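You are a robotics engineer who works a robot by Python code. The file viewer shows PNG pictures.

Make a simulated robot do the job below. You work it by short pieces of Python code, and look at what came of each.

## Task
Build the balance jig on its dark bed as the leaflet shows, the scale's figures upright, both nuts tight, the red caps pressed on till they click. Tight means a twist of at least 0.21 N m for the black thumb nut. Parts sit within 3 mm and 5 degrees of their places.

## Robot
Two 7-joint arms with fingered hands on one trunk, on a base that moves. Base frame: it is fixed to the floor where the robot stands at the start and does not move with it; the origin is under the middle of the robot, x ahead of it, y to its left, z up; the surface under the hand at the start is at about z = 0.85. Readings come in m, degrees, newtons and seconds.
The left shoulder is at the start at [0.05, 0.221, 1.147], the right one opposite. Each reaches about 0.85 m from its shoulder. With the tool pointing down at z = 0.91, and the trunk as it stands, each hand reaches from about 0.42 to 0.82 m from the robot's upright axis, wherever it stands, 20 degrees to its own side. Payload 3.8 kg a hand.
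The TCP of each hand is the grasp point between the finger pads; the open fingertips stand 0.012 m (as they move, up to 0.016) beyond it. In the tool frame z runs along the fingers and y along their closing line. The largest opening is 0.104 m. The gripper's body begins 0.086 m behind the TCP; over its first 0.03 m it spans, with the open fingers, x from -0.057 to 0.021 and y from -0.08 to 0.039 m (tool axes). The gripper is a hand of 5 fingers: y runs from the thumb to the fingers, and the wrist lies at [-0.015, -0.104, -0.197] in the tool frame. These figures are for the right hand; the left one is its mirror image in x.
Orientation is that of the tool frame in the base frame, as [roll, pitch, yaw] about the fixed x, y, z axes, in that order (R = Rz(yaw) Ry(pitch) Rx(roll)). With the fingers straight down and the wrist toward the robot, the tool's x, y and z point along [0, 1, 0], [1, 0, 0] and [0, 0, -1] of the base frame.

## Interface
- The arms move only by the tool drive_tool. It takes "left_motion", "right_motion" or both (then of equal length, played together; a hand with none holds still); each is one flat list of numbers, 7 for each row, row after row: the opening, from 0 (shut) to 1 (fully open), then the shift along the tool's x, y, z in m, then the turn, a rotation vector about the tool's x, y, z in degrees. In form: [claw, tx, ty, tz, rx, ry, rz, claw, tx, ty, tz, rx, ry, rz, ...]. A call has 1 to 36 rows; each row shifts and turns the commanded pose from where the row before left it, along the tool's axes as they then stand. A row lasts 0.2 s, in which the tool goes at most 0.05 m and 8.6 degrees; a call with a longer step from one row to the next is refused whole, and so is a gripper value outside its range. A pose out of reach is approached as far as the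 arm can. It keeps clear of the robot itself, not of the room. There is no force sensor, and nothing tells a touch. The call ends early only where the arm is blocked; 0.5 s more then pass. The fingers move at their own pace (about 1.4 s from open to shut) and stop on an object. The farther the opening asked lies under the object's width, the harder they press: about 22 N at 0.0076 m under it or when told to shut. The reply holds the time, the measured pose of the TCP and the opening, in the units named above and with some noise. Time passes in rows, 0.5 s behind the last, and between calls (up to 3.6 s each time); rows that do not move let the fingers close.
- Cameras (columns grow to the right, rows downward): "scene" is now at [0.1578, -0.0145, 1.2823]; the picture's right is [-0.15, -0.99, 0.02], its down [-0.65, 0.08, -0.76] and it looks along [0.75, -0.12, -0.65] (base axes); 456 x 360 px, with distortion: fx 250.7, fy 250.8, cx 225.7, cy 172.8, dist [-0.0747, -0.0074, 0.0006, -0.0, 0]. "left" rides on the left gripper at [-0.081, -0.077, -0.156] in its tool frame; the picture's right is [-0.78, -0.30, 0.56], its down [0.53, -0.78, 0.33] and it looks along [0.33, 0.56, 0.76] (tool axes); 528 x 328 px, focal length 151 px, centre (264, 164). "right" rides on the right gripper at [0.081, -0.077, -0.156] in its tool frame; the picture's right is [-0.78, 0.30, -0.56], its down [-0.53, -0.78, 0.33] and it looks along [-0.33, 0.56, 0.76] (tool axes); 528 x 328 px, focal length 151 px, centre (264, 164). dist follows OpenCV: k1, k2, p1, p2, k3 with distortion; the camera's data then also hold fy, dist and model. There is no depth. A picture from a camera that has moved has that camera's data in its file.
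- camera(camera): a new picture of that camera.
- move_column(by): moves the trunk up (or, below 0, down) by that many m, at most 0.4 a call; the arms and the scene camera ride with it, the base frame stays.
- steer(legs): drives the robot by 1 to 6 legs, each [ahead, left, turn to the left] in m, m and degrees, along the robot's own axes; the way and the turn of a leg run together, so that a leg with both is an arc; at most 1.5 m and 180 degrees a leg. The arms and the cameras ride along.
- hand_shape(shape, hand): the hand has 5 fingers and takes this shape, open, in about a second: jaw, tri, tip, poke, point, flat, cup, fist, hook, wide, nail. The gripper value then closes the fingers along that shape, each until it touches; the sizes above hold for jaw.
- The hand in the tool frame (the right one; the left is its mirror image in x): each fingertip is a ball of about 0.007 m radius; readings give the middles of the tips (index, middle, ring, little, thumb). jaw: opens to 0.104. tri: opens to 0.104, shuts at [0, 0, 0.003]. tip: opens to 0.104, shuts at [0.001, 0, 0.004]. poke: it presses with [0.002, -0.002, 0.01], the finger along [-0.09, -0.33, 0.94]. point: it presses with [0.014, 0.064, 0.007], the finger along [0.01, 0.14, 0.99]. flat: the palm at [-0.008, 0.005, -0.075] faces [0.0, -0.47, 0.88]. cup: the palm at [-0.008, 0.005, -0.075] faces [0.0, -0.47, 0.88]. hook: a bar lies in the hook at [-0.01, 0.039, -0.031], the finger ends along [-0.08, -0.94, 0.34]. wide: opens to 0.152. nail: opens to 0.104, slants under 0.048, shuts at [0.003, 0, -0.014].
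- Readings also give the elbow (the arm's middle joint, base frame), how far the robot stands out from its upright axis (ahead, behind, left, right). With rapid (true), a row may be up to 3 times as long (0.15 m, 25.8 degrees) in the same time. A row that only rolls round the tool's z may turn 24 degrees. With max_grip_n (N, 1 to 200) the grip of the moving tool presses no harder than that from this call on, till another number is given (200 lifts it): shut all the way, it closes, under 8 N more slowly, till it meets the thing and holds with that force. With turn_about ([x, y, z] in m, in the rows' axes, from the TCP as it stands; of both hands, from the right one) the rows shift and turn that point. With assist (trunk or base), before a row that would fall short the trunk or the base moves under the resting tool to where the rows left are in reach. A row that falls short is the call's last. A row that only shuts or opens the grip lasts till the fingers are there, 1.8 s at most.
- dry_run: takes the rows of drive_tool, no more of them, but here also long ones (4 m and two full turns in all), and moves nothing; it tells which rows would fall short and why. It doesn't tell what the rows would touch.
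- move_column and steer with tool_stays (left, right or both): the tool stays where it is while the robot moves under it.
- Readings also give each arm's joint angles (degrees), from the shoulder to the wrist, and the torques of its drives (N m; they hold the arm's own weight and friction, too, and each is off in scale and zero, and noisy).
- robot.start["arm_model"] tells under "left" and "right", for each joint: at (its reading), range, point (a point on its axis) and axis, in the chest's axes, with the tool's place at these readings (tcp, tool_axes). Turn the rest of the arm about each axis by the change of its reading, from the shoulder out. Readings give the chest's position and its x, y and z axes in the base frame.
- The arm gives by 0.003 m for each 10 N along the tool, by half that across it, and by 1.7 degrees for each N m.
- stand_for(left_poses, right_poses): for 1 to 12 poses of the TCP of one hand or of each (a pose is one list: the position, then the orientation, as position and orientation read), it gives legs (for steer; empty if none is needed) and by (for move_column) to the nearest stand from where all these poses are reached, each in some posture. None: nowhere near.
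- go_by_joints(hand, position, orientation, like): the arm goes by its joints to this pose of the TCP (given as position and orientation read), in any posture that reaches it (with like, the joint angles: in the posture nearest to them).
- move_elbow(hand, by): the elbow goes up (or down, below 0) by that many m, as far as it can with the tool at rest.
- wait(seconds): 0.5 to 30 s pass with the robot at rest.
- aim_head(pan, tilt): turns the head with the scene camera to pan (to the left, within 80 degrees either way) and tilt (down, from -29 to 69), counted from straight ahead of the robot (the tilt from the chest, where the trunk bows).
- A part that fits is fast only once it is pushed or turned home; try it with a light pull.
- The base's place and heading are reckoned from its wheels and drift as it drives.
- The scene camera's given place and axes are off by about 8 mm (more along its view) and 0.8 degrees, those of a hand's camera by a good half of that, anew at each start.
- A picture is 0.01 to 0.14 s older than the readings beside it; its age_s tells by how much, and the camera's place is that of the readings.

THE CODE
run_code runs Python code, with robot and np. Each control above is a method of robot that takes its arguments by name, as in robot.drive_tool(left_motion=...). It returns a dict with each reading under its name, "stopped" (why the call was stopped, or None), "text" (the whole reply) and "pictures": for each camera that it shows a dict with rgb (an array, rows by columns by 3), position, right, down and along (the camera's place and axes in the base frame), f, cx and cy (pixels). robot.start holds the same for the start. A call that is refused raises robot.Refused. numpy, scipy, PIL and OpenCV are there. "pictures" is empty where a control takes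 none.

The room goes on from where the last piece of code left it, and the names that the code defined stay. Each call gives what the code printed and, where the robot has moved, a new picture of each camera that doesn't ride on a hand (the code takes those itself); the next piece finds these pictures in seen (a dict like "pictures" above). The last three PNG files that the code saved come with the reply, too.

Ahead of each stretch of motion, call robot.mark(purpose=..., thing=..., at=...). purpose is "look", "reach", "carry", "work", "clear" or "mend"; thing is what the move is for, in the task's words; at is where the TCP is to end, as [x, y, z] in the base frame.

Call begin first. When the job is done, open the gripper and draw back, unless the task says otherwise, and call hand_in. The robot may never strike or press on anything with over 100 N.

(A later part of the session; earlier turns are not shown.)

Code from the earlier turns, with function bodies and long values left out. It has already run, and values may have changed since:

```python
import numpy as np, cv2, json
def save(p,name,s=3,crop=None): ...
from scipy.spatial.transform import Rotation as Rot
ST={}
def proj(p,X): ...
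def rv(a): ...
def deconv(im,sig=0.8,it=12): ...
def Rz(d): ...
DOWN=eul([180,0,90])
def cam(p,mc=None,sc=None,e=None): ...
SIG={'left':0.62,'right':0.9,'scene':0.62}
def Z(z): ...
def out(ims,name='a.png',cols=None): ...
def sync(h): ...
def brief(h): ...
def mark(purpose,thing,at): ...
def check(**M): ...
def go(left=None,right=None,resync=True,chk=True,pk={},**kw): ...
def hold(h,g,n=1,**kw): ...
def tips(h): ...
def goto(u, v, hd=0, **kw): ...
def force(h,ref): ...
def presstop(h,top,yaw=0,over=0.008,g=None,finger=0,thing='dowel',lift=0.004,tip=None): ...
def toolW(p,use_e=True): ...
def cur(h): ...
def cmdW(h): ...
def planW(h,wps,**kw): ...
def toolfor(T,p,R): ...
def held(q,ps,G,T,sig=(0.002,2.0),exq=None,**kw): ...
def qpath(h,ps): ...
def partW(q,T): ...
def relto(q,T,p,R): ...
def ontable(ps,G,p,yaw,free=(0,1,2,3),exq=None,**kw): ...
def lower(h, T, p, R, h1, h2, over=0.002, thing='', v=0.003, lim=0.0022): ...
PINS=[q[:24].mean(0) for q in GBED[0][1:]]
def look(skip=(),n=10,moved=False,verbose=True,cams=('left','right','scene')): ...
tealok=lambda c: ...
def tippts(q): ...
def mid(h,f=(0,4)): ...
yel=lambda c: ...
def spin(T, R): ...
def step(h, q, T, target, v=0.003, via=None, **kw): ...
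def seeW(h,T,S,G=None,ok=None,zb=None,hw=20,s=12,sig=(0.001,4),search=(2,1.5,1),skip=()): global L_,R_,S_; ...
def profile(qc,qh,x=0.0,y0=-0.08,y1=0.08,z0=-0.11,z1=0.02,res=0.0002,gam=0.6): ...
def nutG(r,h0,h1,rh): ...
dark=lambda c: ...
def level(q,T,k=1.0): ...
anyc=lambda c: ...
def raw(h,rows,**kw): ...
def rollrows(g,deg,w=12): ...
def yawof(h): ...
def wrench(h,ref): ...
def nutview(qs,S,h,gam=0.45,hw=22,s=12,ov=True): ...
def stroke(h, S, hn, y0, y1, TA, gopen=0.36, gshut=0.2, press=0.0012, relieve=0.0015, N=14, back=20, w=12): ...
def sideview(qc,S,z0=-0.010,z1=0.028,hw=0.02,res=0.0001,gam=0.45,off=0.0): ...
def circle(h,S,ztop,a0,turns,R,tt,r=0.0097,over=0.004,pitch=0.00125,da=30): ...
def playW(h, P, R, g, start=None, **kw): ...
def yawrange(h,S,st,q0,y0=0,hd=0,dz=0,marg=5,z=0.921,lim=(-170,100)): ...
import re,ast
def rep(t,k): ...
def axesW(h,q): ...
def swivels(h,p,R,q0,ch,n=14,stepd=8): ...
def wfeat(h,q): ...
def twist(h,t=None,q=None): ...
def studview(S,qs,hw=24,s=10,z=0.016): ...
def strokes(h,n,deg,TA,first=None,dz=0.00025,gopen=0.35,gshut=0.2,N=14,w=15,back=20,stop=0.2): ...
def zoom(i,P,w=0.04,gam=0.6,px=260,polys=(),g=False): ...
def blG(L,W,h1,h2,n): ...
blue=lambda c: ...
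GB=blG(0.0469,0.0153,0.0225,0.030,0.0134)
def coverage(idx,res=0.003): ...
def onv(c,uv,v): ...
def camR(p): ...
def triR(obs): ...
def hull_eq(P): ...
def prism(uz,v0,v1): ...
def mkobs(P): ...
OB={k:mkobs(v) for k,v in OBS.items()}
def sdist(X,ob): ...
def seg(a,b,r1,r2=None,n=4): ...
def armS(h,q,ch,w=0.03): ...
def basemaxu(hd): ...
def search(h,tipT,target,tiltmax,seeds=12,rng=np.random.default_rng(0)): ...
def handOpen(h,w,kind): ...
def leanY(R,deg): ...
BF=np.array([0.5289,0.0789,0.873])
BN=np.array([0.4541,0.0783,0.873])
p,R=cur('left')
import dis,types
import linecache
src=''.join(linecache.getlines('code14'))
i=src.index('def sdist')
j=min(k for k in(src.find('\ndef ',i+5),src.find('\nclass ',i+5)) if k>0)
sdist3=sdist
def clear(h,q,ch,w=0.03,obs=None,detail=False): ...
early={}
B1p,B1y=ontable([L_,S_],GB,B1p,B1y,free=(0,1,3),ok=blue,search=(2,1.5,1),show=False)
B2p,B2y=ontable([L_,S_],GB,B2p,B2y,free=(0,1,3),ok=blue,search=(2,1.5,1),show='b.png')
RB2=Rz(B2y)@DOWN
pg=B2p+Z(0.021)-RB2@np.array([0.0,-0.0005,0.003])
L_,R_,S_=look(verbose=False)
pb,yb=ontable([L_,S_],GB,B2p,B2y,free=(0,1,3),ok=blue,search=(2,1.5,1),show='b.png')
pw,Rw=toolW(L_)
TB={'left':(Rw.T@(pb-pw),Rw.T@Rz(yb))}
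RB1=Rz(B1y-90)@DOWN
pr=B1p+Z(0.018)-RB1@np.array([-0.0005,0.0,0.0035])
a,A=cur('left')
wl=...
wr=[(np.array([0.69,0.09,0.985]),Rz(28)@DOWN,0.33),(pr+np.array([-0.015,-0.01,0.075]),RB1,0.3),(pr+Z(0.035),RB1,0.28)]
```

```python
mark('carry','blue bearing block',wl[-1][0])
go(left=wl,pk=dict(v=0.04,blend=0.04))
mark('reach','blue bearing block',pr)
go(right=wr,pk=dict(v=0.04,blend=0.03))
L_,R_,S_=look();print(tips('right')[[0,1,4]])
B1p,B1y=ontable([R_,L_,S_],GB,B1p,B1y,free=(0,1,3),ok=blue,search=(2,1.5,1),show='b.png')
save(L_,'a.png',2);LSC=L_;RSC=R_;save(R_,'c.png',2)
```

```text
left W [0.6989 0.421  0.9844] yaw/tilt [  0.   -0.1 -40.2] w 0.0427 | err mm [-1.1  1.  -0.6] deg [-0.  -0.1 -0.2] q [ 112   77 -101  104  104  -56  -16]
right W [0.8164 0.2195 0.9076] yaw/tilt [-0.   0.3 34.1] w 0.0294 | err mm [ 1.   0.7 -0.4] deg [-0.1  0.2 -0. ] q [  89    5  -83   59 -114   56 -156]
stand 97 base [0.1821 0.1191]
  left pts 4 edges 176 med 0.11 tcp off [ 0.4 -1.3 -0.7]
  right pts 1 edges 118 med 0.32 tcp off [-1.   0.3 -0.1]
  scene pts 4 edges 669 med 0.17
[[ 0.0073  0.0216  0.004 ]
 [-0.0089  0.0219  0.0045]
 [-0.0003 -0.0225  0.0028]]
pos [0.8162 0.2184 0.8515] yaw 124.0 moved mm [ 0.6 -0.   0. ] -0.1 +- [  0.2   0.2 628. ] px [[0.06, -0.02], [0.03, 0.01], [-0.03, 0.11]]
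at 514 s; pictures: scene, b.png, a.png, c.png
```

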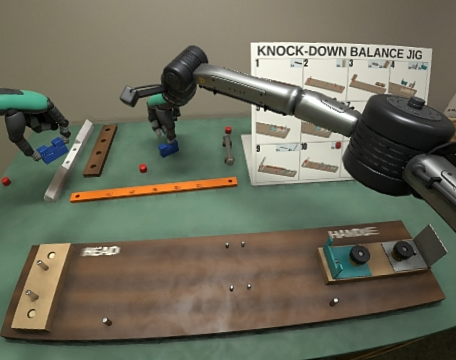

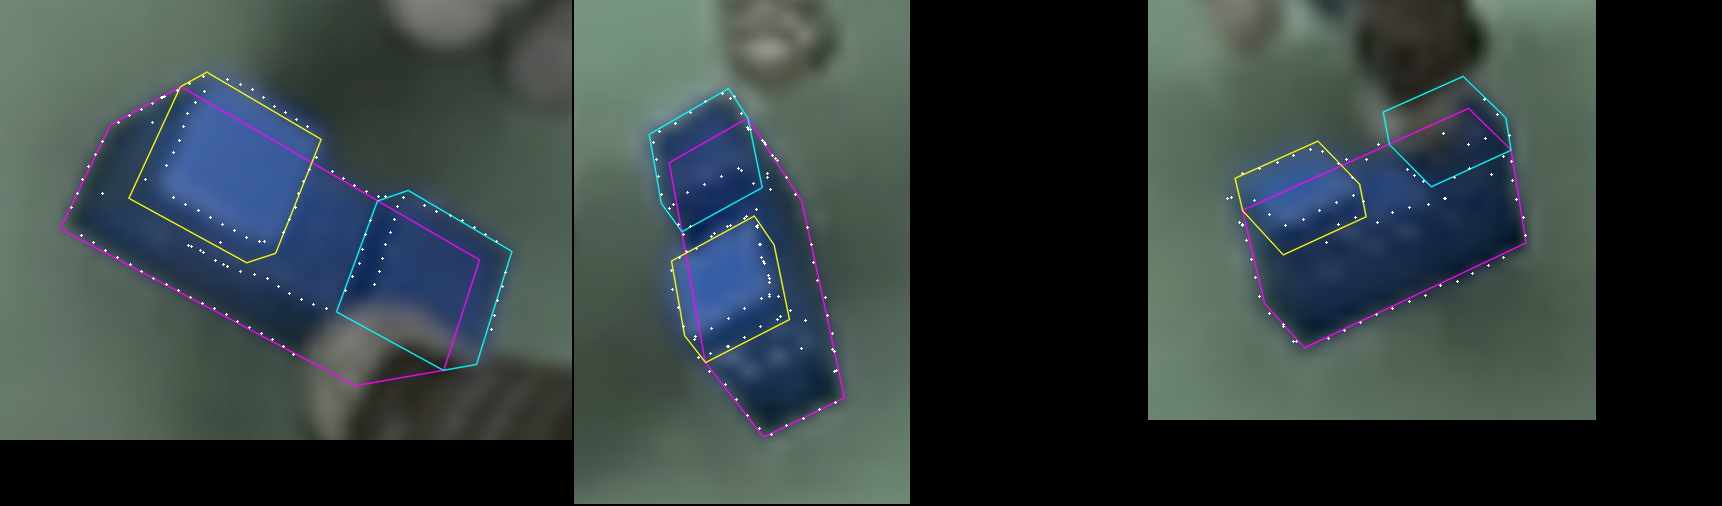

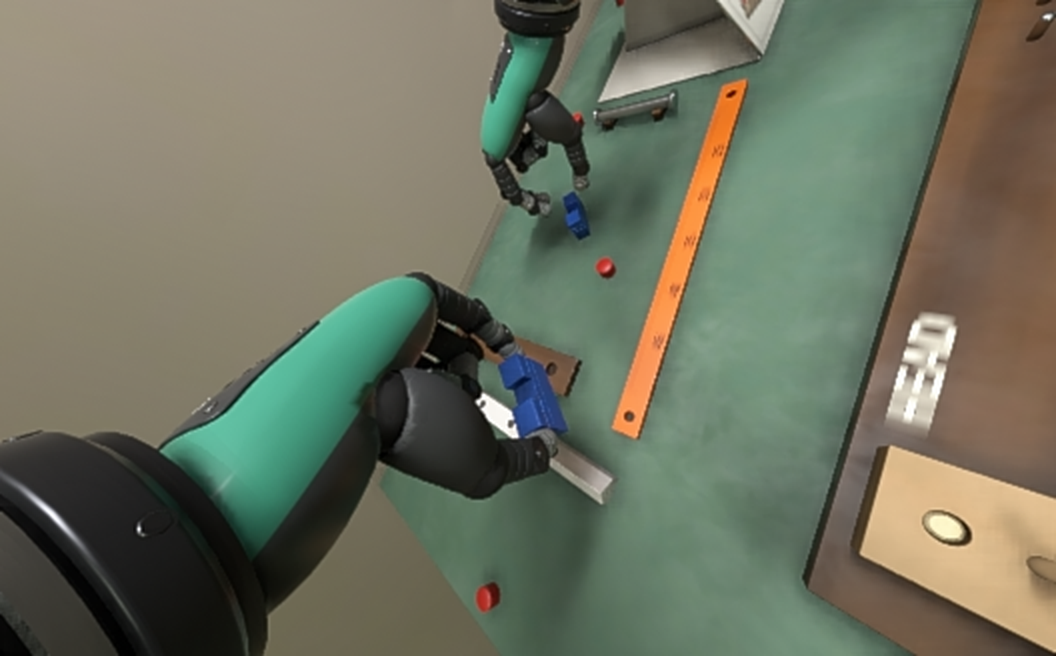

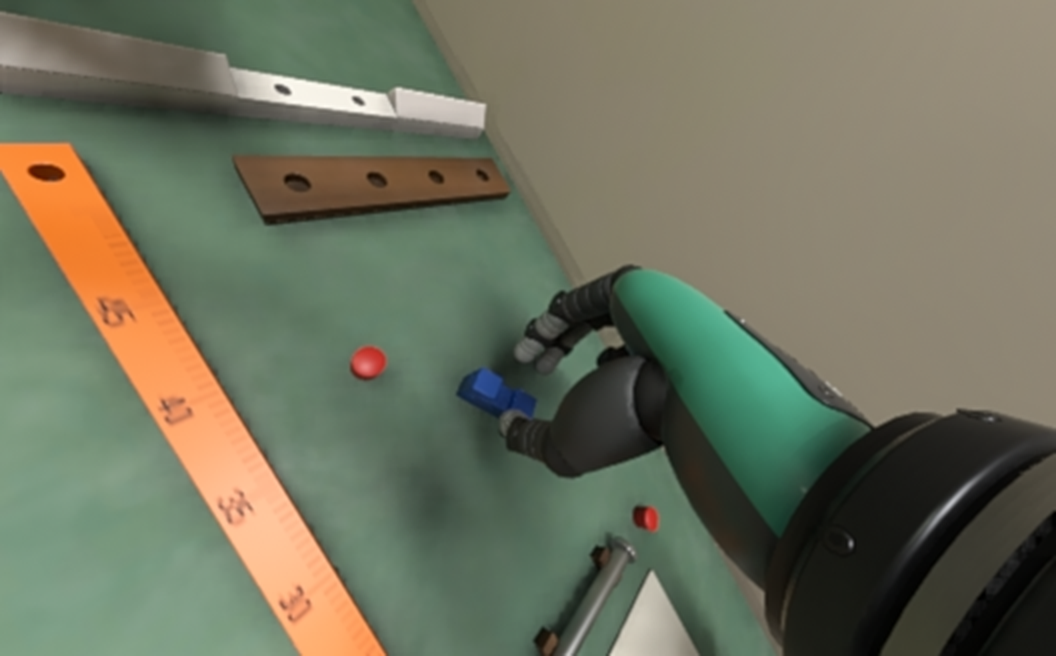

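```python
def topmap(q,u0,u1,v0,v1,z,res=0.0002,dec=8,gam=1.0):
    c=cam(q);us=np.arange(u1,u0,-res);vs=np.arange(v1,v0,-res);X=np.stack([us[:,None]+0*vs[None],vs[None]+0*us[:,None],np.full((len(us),len(vs)),z)],2).reshape(-1,3)
    uv=proj(c,X).reshape(len(us),len(vs),2).astype(np.float32);im=np.clip(deconv(q['rgb'],SIG[q['cam']]*0.9,dec),0,255) if dec else q['rgb'].astype(np.float32)
    return np.ascontiguousarray((255*(np.clip(cv2.remap(im,uv[...,0],uv[...,1],cv2.INTER_LANCZOS4),0,255)/255.)**gam).astype(np.uint8))
out([topmap(RSC,0.65,0.72,0.15,0.44,0.8607),topmap(LSC,0.65,0.72,0.05,0.44,0.8607,res=0.00027)],'a.png',1)
```

```text
at 514 s; pictures: a.png
```

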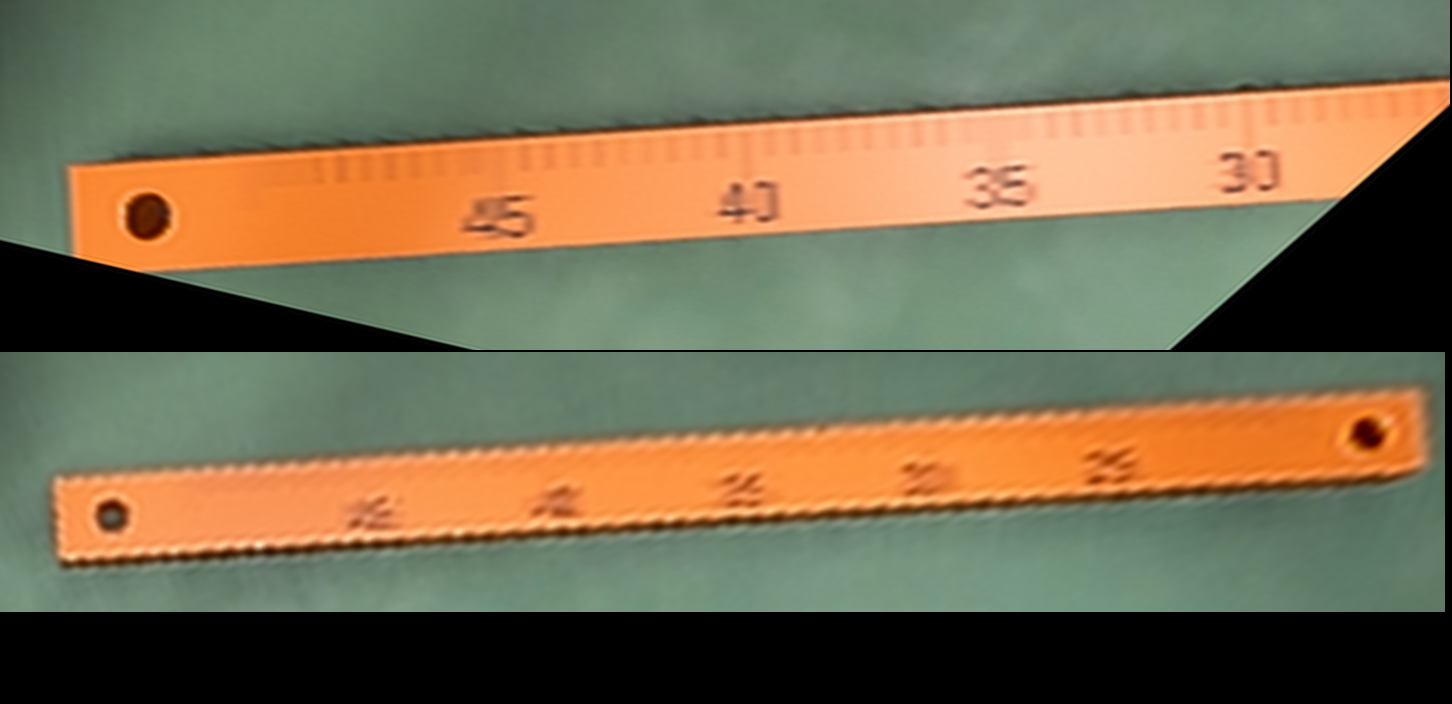

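```python
RB1=Rz(B1y-90)@DOWN;pr=B1p+Z(0.017)-RB1@np.array([-0.0005,0.0,0.0035])
go(right=[(pr+Z(0.018),RB1,0.27),(pr,RB1,0.25)],pk=dict(v=0.012,blend=0.008))
hold('right',0.085,2,max_grip_n=14);print(tips('right')[[0,1,4]])
L_,R_,S_=look(verbose=False)
pw,Rw=toolW(R_);TB['right']=(Rw.T@(B1p-pw),Rw.T@Rz(B1y))
TB['right']=held(R_,[R_,L_,S_],GB,TB['right'],search=(3,2,1.5,1),ok=blue,sig=(0.002,2),show='b.png');print(TB['right'][0])
```

```text
right W [0.8163 0.2193 0.8712] yaw/tilt [-0.1 -0.2 34.1] w 0.0267 | err mm [ 0.4  0.5 -0.8] deg [-0.  -0.3  0.1] q [  86    5  -85   58 -117   52 -156]
right W [0.8163 0.2192 0.8713] yaw/tilt [-0.1 -0.2 34. ] w 0.0139 | err mm [ 0.4  0.3 -0.7] deg [-0.  -0.3  0. ] q [  86    5  -85   58 -117   52 -156]
[[ 0.0091  0.0127  0.005 ]
 [-0.0087  0.0142  0.0027]
 [ 0.0001 -0.0137  0.0024]]
moved mm [-0.2 -0.1  0.5] deg [-1.29  0.98  0.42] +- [0.5 0.3 0.7] [0.59 0.61 0.74] px [[-0.02, 0.01], [-0.04, -0.03], [0.0, 0.01]]
[-0.0005 -0.0009  0.0194]
at 516 s; pictures: scene, b.png
```

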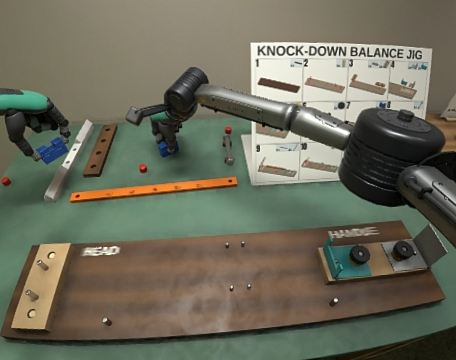

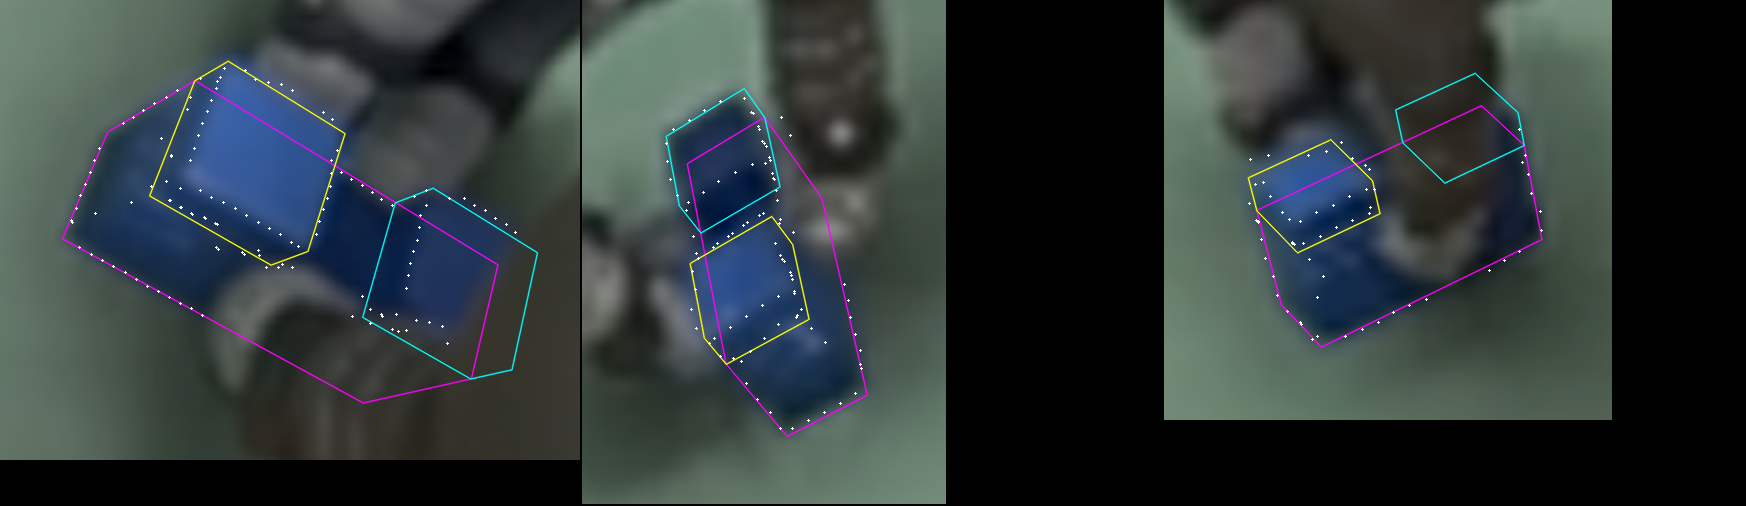

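```python
b,B=cur('right');mark('carry','blue bearing block',BF+Z(0.02))
go(right=[(b+Z(0.05),B),(b+np.array([-0.04,-0.04,0.085]),Rz(22)@DOWN)],pk=dict(v=0.035,blend=0.03))
goto(0.02,0.10)
L_,R_,S_=look(moved=True)
BY=90.34
pt,Rt=toolfor(TB['right'],BF,Rz(BY));print(pt,np.degrees(Rot.from_matrix(Rt@DOWN.T).as_rotvec()))
Rt=Rz(0.3)@DOWN
go(right=[(pt+np.array([0.01,0.01,0.05]),Rt),(pt+Z(0.02),Rt)],left=[(np.array([0.49,0.27,0.96]),Rz(-72)@DOWN)],pk=dict(v=0.035,blend=0.02))
L_,R_,S_=look()
T=held(R_,[R_,L_,S_],GB,TB['right'],search=(3,2,1.5,1),ok=blue,sig=(0.002,3),show='a.png');relto(R_,T,BF,Rz(BY));print(PINS)
```

```text
right W [0.776  0.1792 0.9586] yaw/tilt [ 0.1 -0.3 22.1] w 0.014 | err mm [-0.3 -0.1  2.2] deg [ 0.2 -0.3  0.1] q [  94   17  -84   82 -121   67 -133]
base T [0.0215 0.1025 0.    ] hd -20.6 stopped None dt 2.0
stand 99 base [0.0184 0.0992]
  left pts 2 edges 345 med 0.20 tcp off [ 0.3 -0.2 -0.2]
  right pts 2 edges 268 med 0.26 tcp off [-0.6 -0.   0.2]
  scene pts 3 edges 740 med 0.15
[0.5292 0.0793 0.8924] [ 0.2246 -1.7201 -0.1151]
left W [0.4903 0.2695 0.9611] yaw/tilt [ -0.1  -0.3 -72.2] w 0.0423 | err mm [ 0.3 -0.5  1.1] deg [-0.2 -0.2 -0.2] q [ 109   66 -101  110  115  -56  -36]
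right W [0.5268 0.0792 0.9133] yaw/tilt [-0.  -0.   0.3] w 0.014 | err mm [-2.4 -0.1  0.9] deg [-0. -0. -0.] q [  91   32  -89  111 -133   83  -99]
stand 100 base [0.0184 0.0997]
  left pts 1 edges 507 med 0.27 tcp off [-0.8 -0.5  0.2]
  right pts 2 edges 146 med 0.22 tcp off [-0.1 -0.  -0.2]
  scene pts 1 edges 651 med 0.16
moved mm [ 0.  -0.  -0.4] deg [0.36 0.57 0.08] +- [0.6 0.4 0.6] [0.63 0.94 0.67] px [[-0.02, 0.01], [-0.03, 0.02], [0.04, -0.01]]
part-target mm [-2.4  0.3 20. ] deg [-0.04  2.17  0.51]
[array([0.4148, 0.277 , 0.8929]), array([ 0.4169, -0.0615,  0.8929]), array([0.5288, 0.0927, 0.8847]), array([0.529 , 0.065 , 0.8847]), array([0.4541, 0.0923, 0.8847]), array([0.4541, 0.0643, 0.8847])]
at 522 s; pictures: scene, a.png
```

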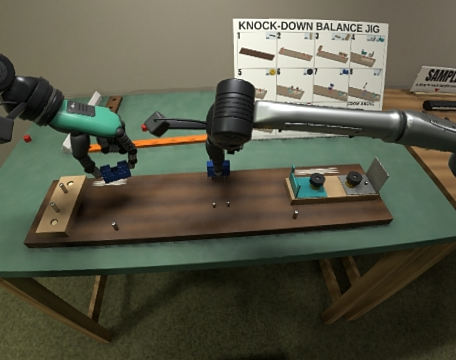

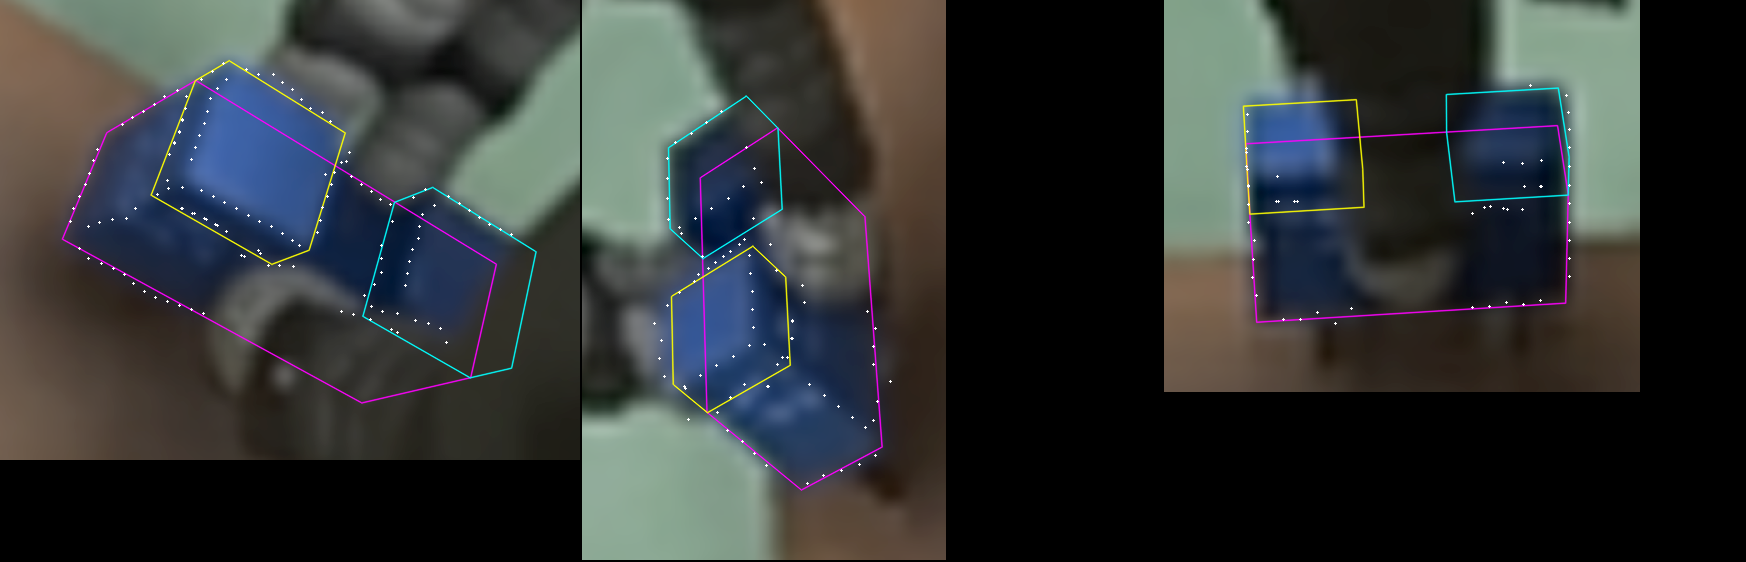

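```python
import inspect
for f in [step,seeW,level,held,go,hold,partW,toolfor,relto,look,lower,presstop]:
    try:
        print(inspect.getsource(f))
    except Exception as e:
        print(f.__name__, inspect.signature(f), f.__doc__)
print(brief())
```

```text
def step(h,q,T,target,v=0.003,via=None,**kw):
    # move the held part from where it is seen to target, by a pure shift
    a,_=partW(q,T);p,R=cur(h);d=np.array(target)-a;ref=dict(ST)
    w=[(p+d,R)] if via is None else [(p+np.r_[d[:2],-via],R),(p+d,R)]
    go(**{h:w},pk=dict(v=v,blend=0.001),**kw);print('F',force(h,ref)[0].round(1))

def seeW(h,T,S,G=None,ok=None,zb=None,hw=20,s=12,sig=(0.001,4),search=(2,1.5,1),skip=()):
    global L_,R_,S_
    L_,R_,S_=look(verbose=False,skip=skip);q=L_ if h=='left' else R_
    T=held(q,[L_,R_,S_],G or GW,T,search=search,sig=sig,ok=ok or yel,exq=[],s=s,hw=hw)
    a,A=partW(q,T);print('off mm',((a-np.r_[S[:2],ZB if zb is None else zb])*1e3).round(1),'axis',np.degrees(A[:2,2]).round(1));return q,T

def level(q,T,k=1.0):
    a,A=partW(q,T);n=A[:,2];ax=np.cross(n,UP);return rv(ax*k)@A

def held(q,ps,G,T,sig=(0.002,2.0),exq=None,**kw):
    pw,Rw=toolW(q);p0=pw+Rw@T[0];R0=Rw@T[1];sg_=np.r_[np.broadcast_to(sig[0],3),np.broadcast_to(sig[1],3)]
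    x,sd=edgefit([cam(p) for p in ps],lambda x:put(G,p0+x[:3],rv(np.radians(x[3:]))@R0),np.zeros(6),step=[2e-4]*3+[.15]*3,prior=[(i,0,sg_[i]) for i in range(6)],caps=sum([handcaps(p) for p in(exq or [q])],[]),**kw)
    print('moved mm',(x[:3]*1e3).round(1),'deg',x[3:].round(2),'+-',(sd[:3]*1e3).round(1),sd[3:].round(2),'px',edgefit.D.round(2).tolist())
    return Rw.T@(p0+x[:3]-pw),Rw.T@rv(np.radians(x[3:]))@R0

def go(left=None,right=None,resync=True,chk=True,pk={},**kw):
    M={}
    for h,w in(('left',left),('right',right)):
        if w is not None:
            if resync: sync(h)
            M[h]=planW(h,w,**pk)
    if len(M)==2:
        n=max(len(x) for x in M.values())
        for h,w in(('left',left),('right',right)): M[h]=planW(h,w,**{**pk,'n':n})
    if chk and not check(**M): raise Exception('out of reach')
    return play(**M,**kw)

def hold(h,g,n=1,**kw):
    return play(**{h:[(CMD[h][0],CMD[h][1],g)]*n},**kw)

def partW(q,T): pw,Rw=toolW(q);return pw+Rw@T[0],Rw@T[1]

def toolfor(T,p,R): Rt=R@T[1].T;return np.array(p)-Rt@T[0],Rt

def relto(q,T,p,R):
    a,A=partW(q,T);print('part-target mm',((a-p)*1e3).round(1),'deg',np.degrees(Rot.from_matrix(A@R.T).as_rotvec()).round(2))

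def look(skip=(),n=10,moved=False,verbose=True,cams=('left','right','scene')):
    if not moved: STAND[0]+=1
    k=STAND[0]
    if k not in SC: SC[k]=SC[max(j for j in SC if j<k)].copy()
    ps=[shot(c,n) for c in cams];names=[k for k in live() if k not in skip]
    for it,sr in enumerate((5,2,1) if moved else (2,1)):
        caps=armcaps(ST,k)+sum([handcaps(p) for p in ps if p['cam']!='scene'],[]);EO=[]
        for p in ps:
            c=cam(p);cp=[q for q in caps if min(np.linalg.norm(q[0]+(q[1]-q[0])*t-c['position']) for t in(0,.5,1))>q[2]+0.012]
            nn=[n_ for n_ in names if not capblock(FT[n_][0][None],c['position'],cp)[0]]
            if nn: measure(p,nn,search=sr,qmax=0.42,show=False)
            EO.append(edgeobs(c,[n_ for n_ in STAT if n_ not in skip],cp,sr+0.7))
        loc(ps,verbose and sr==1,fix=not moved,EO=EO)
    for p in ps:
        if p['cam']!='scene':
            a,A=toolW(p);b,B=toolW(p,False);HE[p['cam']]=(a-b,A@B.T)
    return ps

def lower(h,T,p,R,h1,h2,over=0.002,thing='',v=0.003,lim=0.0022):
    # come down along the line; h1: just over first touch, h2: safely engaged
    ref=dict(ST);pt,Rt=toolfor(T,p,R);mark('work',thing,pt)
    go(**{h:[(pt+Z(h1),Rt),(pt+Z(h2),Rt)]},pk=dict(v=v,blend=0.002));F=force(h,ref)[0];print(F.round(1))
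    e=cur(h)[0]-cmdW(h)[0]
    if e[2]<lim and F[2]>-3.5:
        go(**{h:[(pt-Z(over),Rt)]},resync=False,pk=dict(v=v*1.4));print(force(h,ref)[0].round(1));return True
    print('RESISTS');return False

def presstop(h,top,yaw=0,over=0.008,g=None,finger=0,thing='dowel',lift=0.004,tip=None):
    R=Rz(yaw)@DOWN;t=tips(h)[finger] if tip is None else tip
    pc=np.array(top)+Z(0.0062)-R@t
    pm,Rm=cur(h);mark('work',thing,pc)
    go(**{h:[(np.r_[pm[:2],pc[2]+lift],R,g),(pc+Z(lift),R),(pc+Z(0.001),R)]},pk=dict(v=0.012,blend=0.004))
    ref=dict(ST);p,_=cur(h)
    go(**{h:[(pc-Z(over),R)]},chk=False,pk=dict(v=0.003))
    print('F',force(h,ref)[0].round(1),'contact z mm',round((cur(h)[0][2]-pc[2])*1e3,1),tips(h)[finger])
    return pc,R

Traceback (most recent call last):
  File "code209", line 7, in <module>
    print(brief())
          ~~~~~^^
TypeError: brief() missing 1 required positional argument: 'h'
at 522 s; pictures: none, as the robot has not moved
```

```python
brief('right');brief('left')
q,T=seeW('right',T,BF,G=GB,ok=blue,zb=BF[2],hw=45,s=6,sig=(0.001,2))
relto(q,T,BF,Rz(BY))
```

```text
right W [0.5273 0.0797 0.9129] yaw/tilt [-0.2 -0.1  0.3] w 0.014 | err mm [-2.4 -0.1  0.9] deg [-0. -0. -0.] q [  91   32  -89  111 -133   83  -99]
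left W [0.4892 0.2698 0.9615] yaw/tilt [ -0.3  -0.3 -72.2] w 0.0423 | err mm [ 0.3 -0.5  1.1] deg [-0.2 -0.2 -0.2] q [ 109   66 -101  110  115  -56  -36]
moved mm [ 0.   0.  -0.1] deg [0.03 0.02 0.06] +- [0.5 0.4 0.5] [0.6  0.87 0.65] px [[-0.03, 0.02], [-0.02, 0.01], [0.04, -0.01]]
off mm [-2.4  0.3 20. ] axis [2.2 0. ]
part-target mm [-2.4  0.3 20. ] deg [-0.02  2.19  0.57]
at 522 s; pictures: a.png
```

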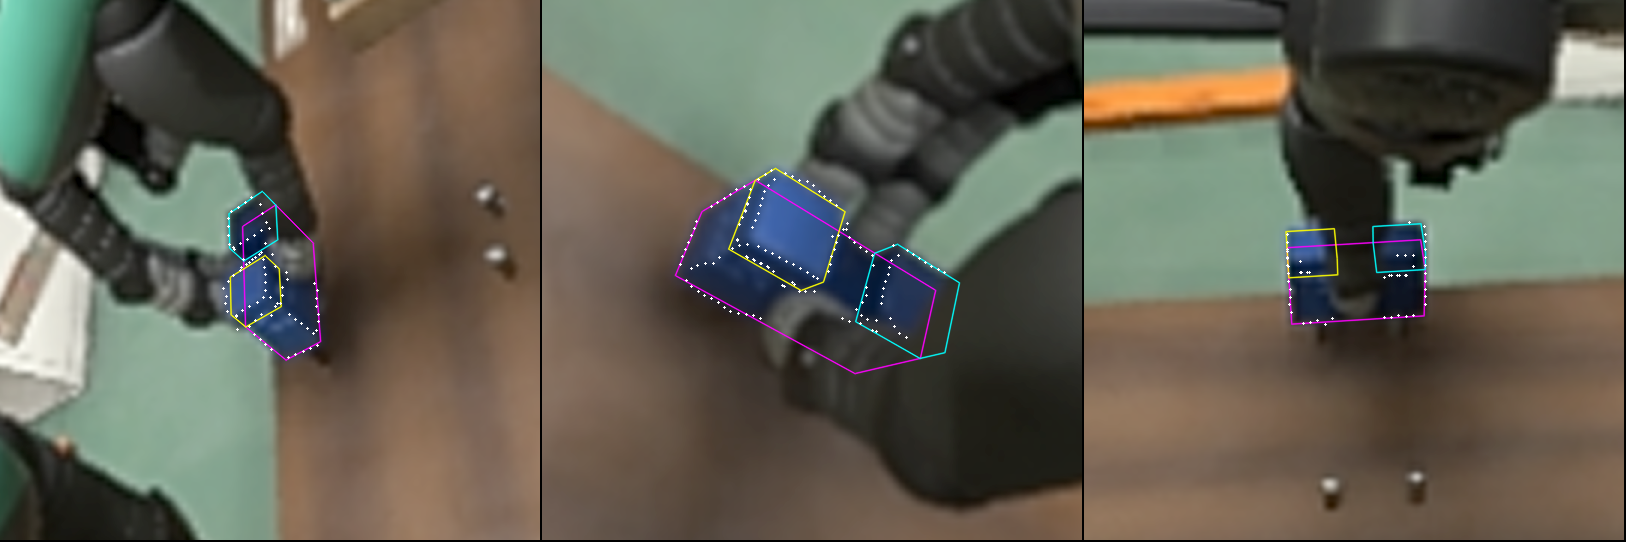

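```python
a,A=partW(q,T)
Rt=rv(np.radians([0,-1.6,-0.4]))@A
pt,Rt=toolfor(T,BF+Z(0.0135),Rt)
mark('carry','blue bearing block',pt-Z(0.0135));ref=dict(ST)
go(right=[(pt,Rt)],pk=dict(v=0.003,blend=0.001));print(force('right',ref)[0].round(1));brief('right')
q,T=seeW('right',T,BF,G=GB,ok=blue,zb=BF[2],hw=45,s=6,sig=(0.001,1.5));relto(q,T,BF,Rz(BY))
pins=[np.array([p-Z(0.0117),p]) for p in PINS[2:4]]
out([zoom(p,BF+Z(0.012),w=0.03,px=270) for p in (L_,R_,S_)],'b.png')
```

```text
right W [0.5297 0.0795 0.9081] yaw/tilt [-0.4 -1.7  0. ] w 0.0136 | err mm [0.6 0.  1.7] deg [-0.2  0.   0.1] q [  90   32  -90  111 -136   82  -98]
[ 0.3  0.5 -1.2]
right W [0.5297 0.0795 0.9081] yaw/tilt [-0.4 -1.7  0. ] w 0.0136 | err mm [0.6 0.  1.7] deg [-0.2  0.   0.1] q [  90   32  -90  111 -136   82  -98]
moved mm [-0.4  0.4 -0.3] deg [ 1.3 -1.1 -0.2] +- [0.5 0.3 0.5] [0.58 0.85 0.61] px [[0.03, 0.03], [0.03, 0.02], [-0.06, -0.01]]
off mm [-0.2  0.5 14.3] axis [-0.3 -1.2]
part-target mm [-0.2  0.5 14.3] deg [ 1.16 -0.3   0.09]
at 523 s; pictures: scene, a.png, b.png
```

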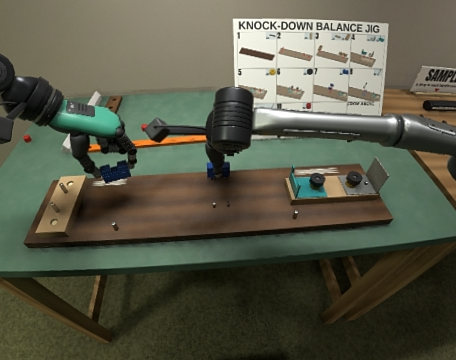

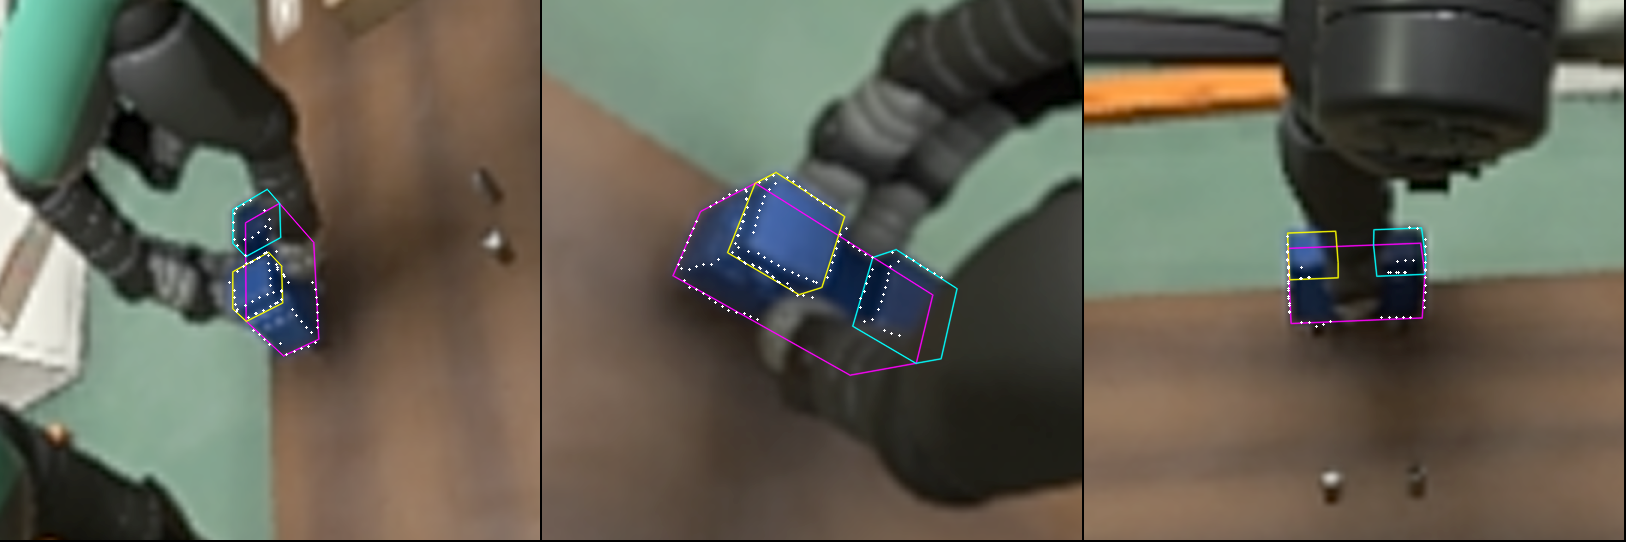

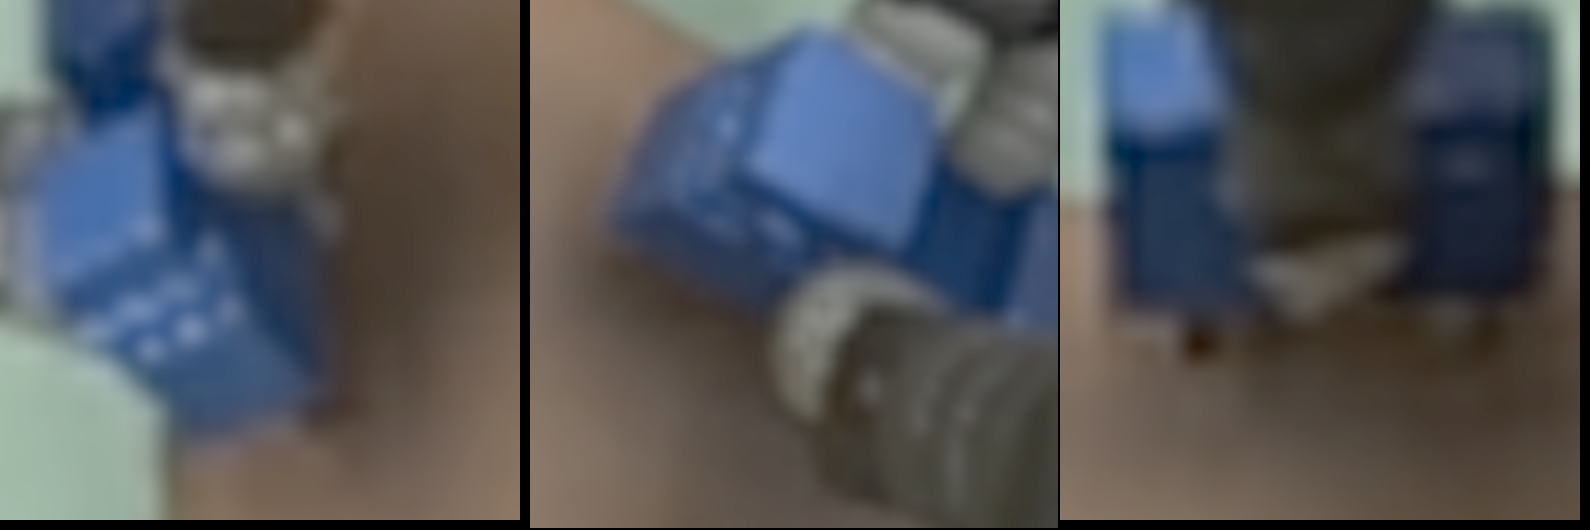

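```python
def nudge(h,d,v=0.003,R=None,g=None,**kw):
    p,R0=cmdW(h);ref=dict(ST);go(**{h:[(p+np.array(d)*1e-3,R0 if R is None else R@R0,g)]},resync=False,chk=False,pk=dict(v=v,blend=0.001),**kw);print('F',force(h,ref)[0].round(1));brief(h)
mark('work','blue bearing block',cur('right')[0]-Z(0.0143))
nudge('right',(0.3,-0.4,-6),v=0.0025)
q,T=seeW('right',T,BF,G=GB,ok=blue,zb=BF[2],hw=45,s=6,sig=(0.001,1.5));relto(q,T,BF,Rz(BY))
```

```text
right W [0.5303 0.0788 0.8994] yaw/tilt [-0.3 -1.5 -0.1] w 0.0137 | err mm [ 1.2 -0.4 -0.5] deg [-0.2  0.1  0. ] q [  90   32  -90  111 -136   82  -98]
F [ 0.5 -0.1 -0.3]
right W [0.5303 0.0788 0.8994] yaw/tilt [-0.3 -1.5 -0.1] w 0.0137 | err mm [ 1.2 -0.4 -0.5] deg [-0.2  0.1  0. ] q [  90   32  -90  111 -136   82  -98]
moved mm [ 0.3 -0.1  0.1] deg [-0.37 -0.17 -0.38] +- [0.5 0.4 0.5] [0.57 0.76 0.62] px [[-0.03, 0.01], [-0.01, 0.02], [0.0, -0.02]]
off mm [ 0.7 -0.2  7.6] axis [-0.5 -0.8]
part-target mm [ 0.7 -0.2  7.6] deg [ 0.79 -0.52 -0.3 ]
at 524 s; pictures: scene, a.png
```

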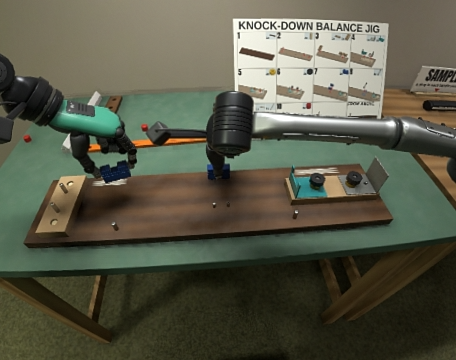

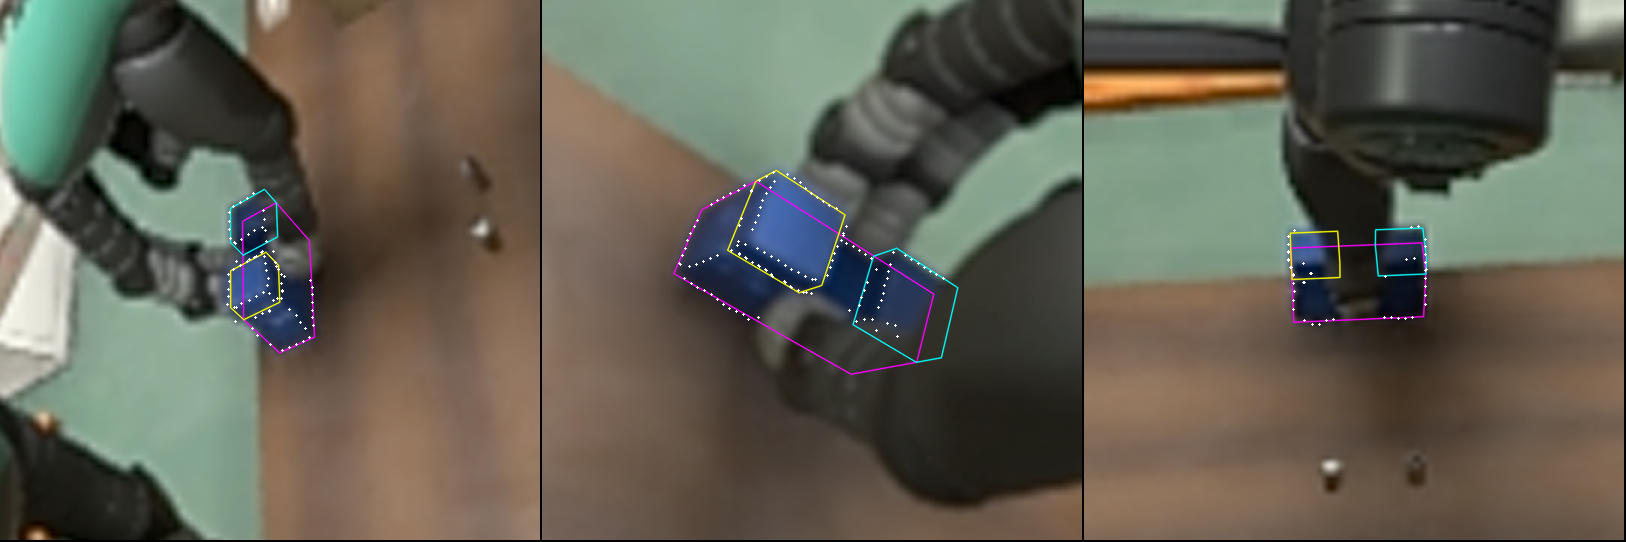

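```python
nudge('right',(-0.2,0,-10.5),v=0.004)
q,T=seeW('right',T,BF,G=GB,ok=blue,zb=BF[2],hw=45,s=6,sig=(0.001,1.5));relto(q,T,BF,Rz(BY))
```

```text
right W [0.5299 0.0785 0.8927] yaw/tilt [-0.2 -1.6  0.1] w 0.0136 | err mm [ 1.3 -0.8  2. ] deg [-0.1  0.   0.1] q [  89   32  -91  111 -138   81  -97]
F [-2.  -0.5 -1.9]
right W [0.5299 0.0785 0.8927] yaw/tilt [-0.2 -1.6  0.1] w 0.0136 | err mm [ 1.3 -0.8  2. ] deg [-0.1  0.   0.1] q [  89   32  -91  111 -138   81  -97]
moved mm [ 0.4 -0.2  0.5] deg [-0.74 -0.36 -0.22] +- [0.4 0.3 0.5] [0.6  0.55 0.6 ] px [[-0.02, -0.0], [-0.01, 0.03], [-0.01, -0.06]]
off mm [ 0.7 -0.3 -0.1] axis [-0.9 -0.2]
part-target mm [ 0.7 -0.3 -0.1] deg [ 0.22 -0.92 -0.49]
at 525 s; pictures: scene, a.png
```

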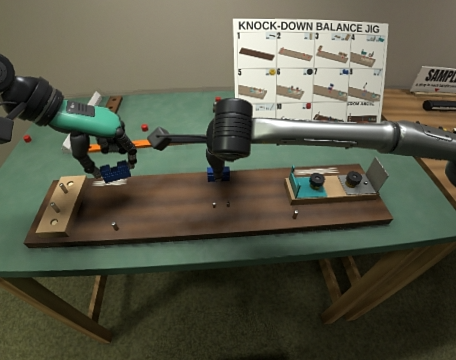

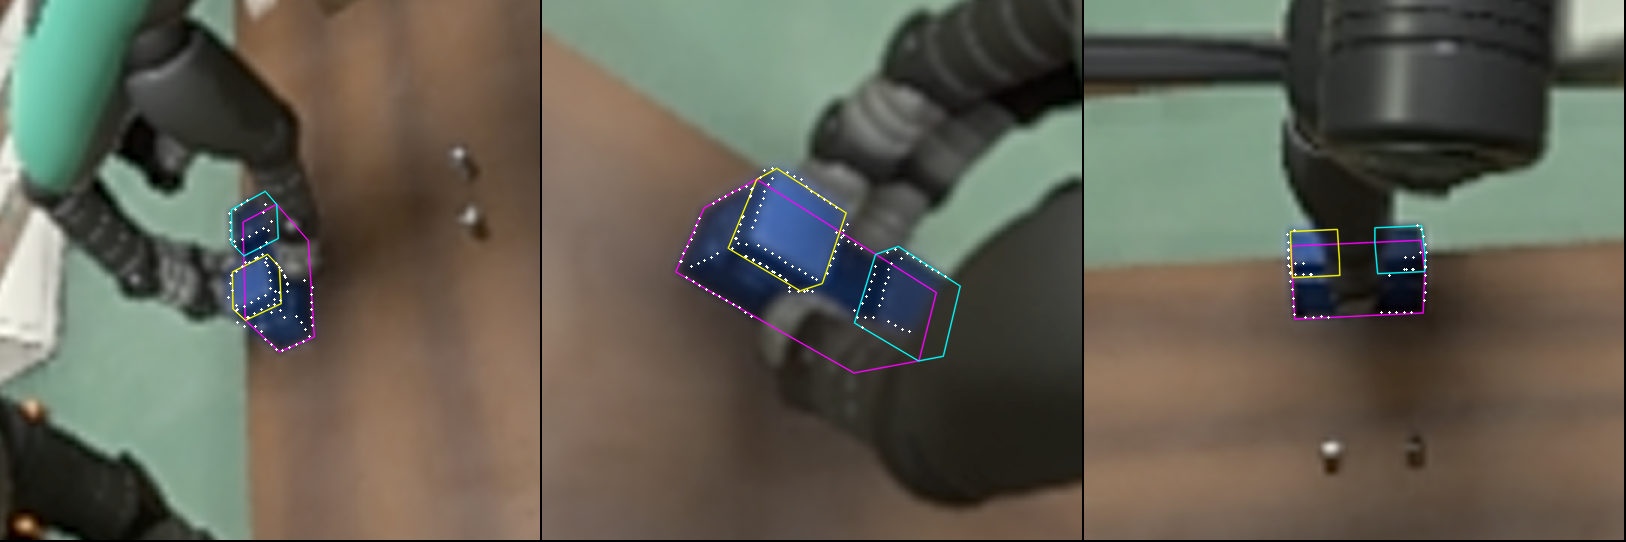

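```python
TB['right']=T;BFseen=partW(q,T)
TL=held(L_,[L_,R_,S_],GB,TB['left'],search=(2,1.5,1),sig=(0.001,2),ok=blue,exq=[],s=6,hw=45)
pt,Rt=toolfor(TL,BN,Rz(BY-180));print(pt,yawof(Rt),Rt.round(3))
p,R=cur('right')
mark('clear','blue bearing block',[0.47,-0.125,0.97])
sync('right');hold('right',0.28,2)
go(right=[(p+Z(0.055),R,0.28)],pk=dict(v=0.025))
mark('carry','blue bearing block',pt)
go(right=[([0.51,0.02,0.975],Rz(5)@DOWN,0.3),([0.47,-0.125,0.97],Rz(12)@DOWN,0.3)],left=[(pt+np.array([0.005,0.06,0.05]),Rt),(pt+Z(0.035),Rt),(pt+Z(0.019),Rt)],pk=dict(v=0.025,blend=0.02))
brief('left');brief('right')
q,T=seeW('left',TL,BN,G=GB,ok=blue,zb=BN[2],hw=45,s=6,sig=(0.001,2));relto(q,T,BN,Rz(BY-180))
```

```text
moved mm [ 1.4 -0.7 -1.6] deg [0.51 1.24 0.93] +- [0.2 0.3 0.3] [0.7  0.54 0.5 ] px [[0.0, 0.04], [0.0, 0.02], [0.02, -0.05]]
Traceback (most recent call last):
  File "code216", line 3, in <module>
    pt,Rt=toolfor(TL,BN,Rz(BY-180));print(pt,yawof(Rt),Rt.round(3))
                                             ~~~~~^^^^
  File "code148", line 10, in yawof
    def yawof(h): R=cur(h)[1];return np.degrees(np.arctan2(R[1,1],R[0,1]))
                    ~~~^^^
  File "code48", line 39, in cur
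    p,R=B2W(*curB(h));return p+HE[h][0],HE[h][1]@R
             ~~~~^^^
  File "code26", line 3, in curB
    p=robot.camera(camera=h)['pictures'][h];p['cam']=h;return toolB(p)
      ~~~~~~~~~~~~^^^^^^^^^^
Refused: no such camera
at 525 s; pictures: a.png
```

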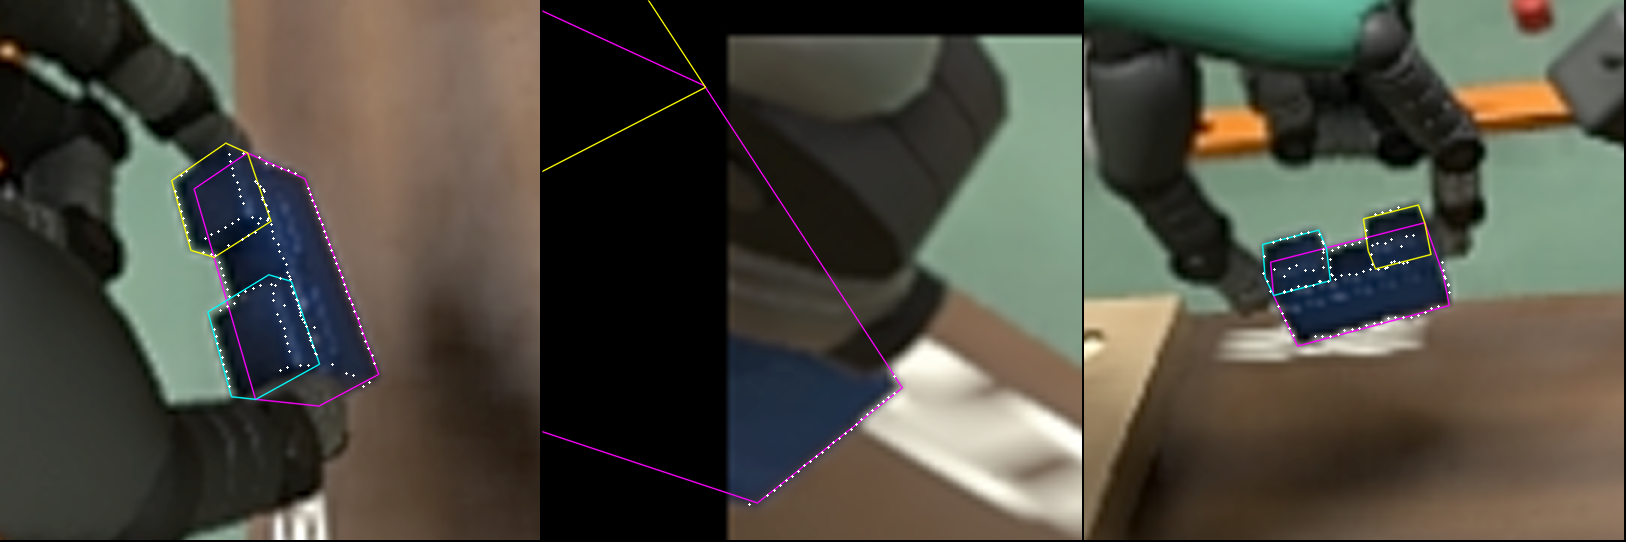

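```python
yw=lambda R:np.degrees(np.arctan2(R[1,1],R[0,1]))
print(pt,yw(Rt),Rt.round(3))
p,R=cur('right')
mark('clear','blue bearing block',[0.47,-0.125,0.97])
sync('right');hold('right',0.28,2)
go(right=[(p+Z(0.055),R,0.28)],pk=dict(v=0.025))
mark('carry','blue bearing block',pt)
go(right=[([0.51,0.02,0.975],Rz(5)@DOWN,0.3),([0.47,-0.125,0.97],Rz(12)@DOWN,0.3)],left=[(pt+np.array([0.005,0.06,0.05]),Rt),(pt+Z(0.035),Rt),(pt+Z(0.019),Rt)],pk=dict(v=0.025,blend=0.02))
q,T=seeW('left',TL,BN,G=GB,ok=blue,zb=BN[2],hw=45,s=6,sig=(0.001,2));relto(q,T,BN,Rz(BY-180))
```

```text
[0.4527 0.0772 0.899 ] -89.98635357352978 [[ 1.     0.     0.017]
 [ 0.001 -1.    -0.019]
 [ 0.017  0.019 -1.   ]]
right W [0.5291 0.0802 0.8917] yaw/tilt [-0.2 -1.5  0.1] w 0.0304 | err mm [-0.4  1.1 -0.7] deg [-0.   0.1  0. ] q [  89   32  -91  110 -138   81  -97]
right W [0.5305 0.0773 0.9467] yaw/tilt [-0.2 -1.6 -0. ] w 0.0304 | err mm [ 1.  -1.7 -0.8] deg [-0.   0.  -0.1] q [  94   33  -87  112 -131   85 -100]
left W [0.4511 0.0769 0.9173] yaw/tilt [ -0.3  -1.2 -90. ] w 0.0423 | err mm [-1.6 -0.3 -0.7] deg [ 0.1  0.4 -0.1] q [ 102   37 -101  106  109  -46  -30]
right W [ 0.4693 -0.1235  0.9687] yaw/tilt [ 0.5 -0.  11.7] w 0.0324 | err mm [-0.7  1.5 -1.3] deg [ 0.5  0.  -0.3] q [  92   80  -81  132 -114   66 -134]
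moved mm [ 0.   0.2 -0. ] deg [-1.11 -0.04 -1.07] +- [0.4 0.5 0.6] [0.85 0.79 0.62] px [[0.04, 0.01], [-0.01, -0.0], [0.03, -0.07]]
off mm [-0.6  0.2 18.7] axis [0.3 1. ]
part-target mm [-0.6  0.2 18.7] deg [-0.96  0.3  -1.05]
at 530 s; pictures: scene, a.png
```

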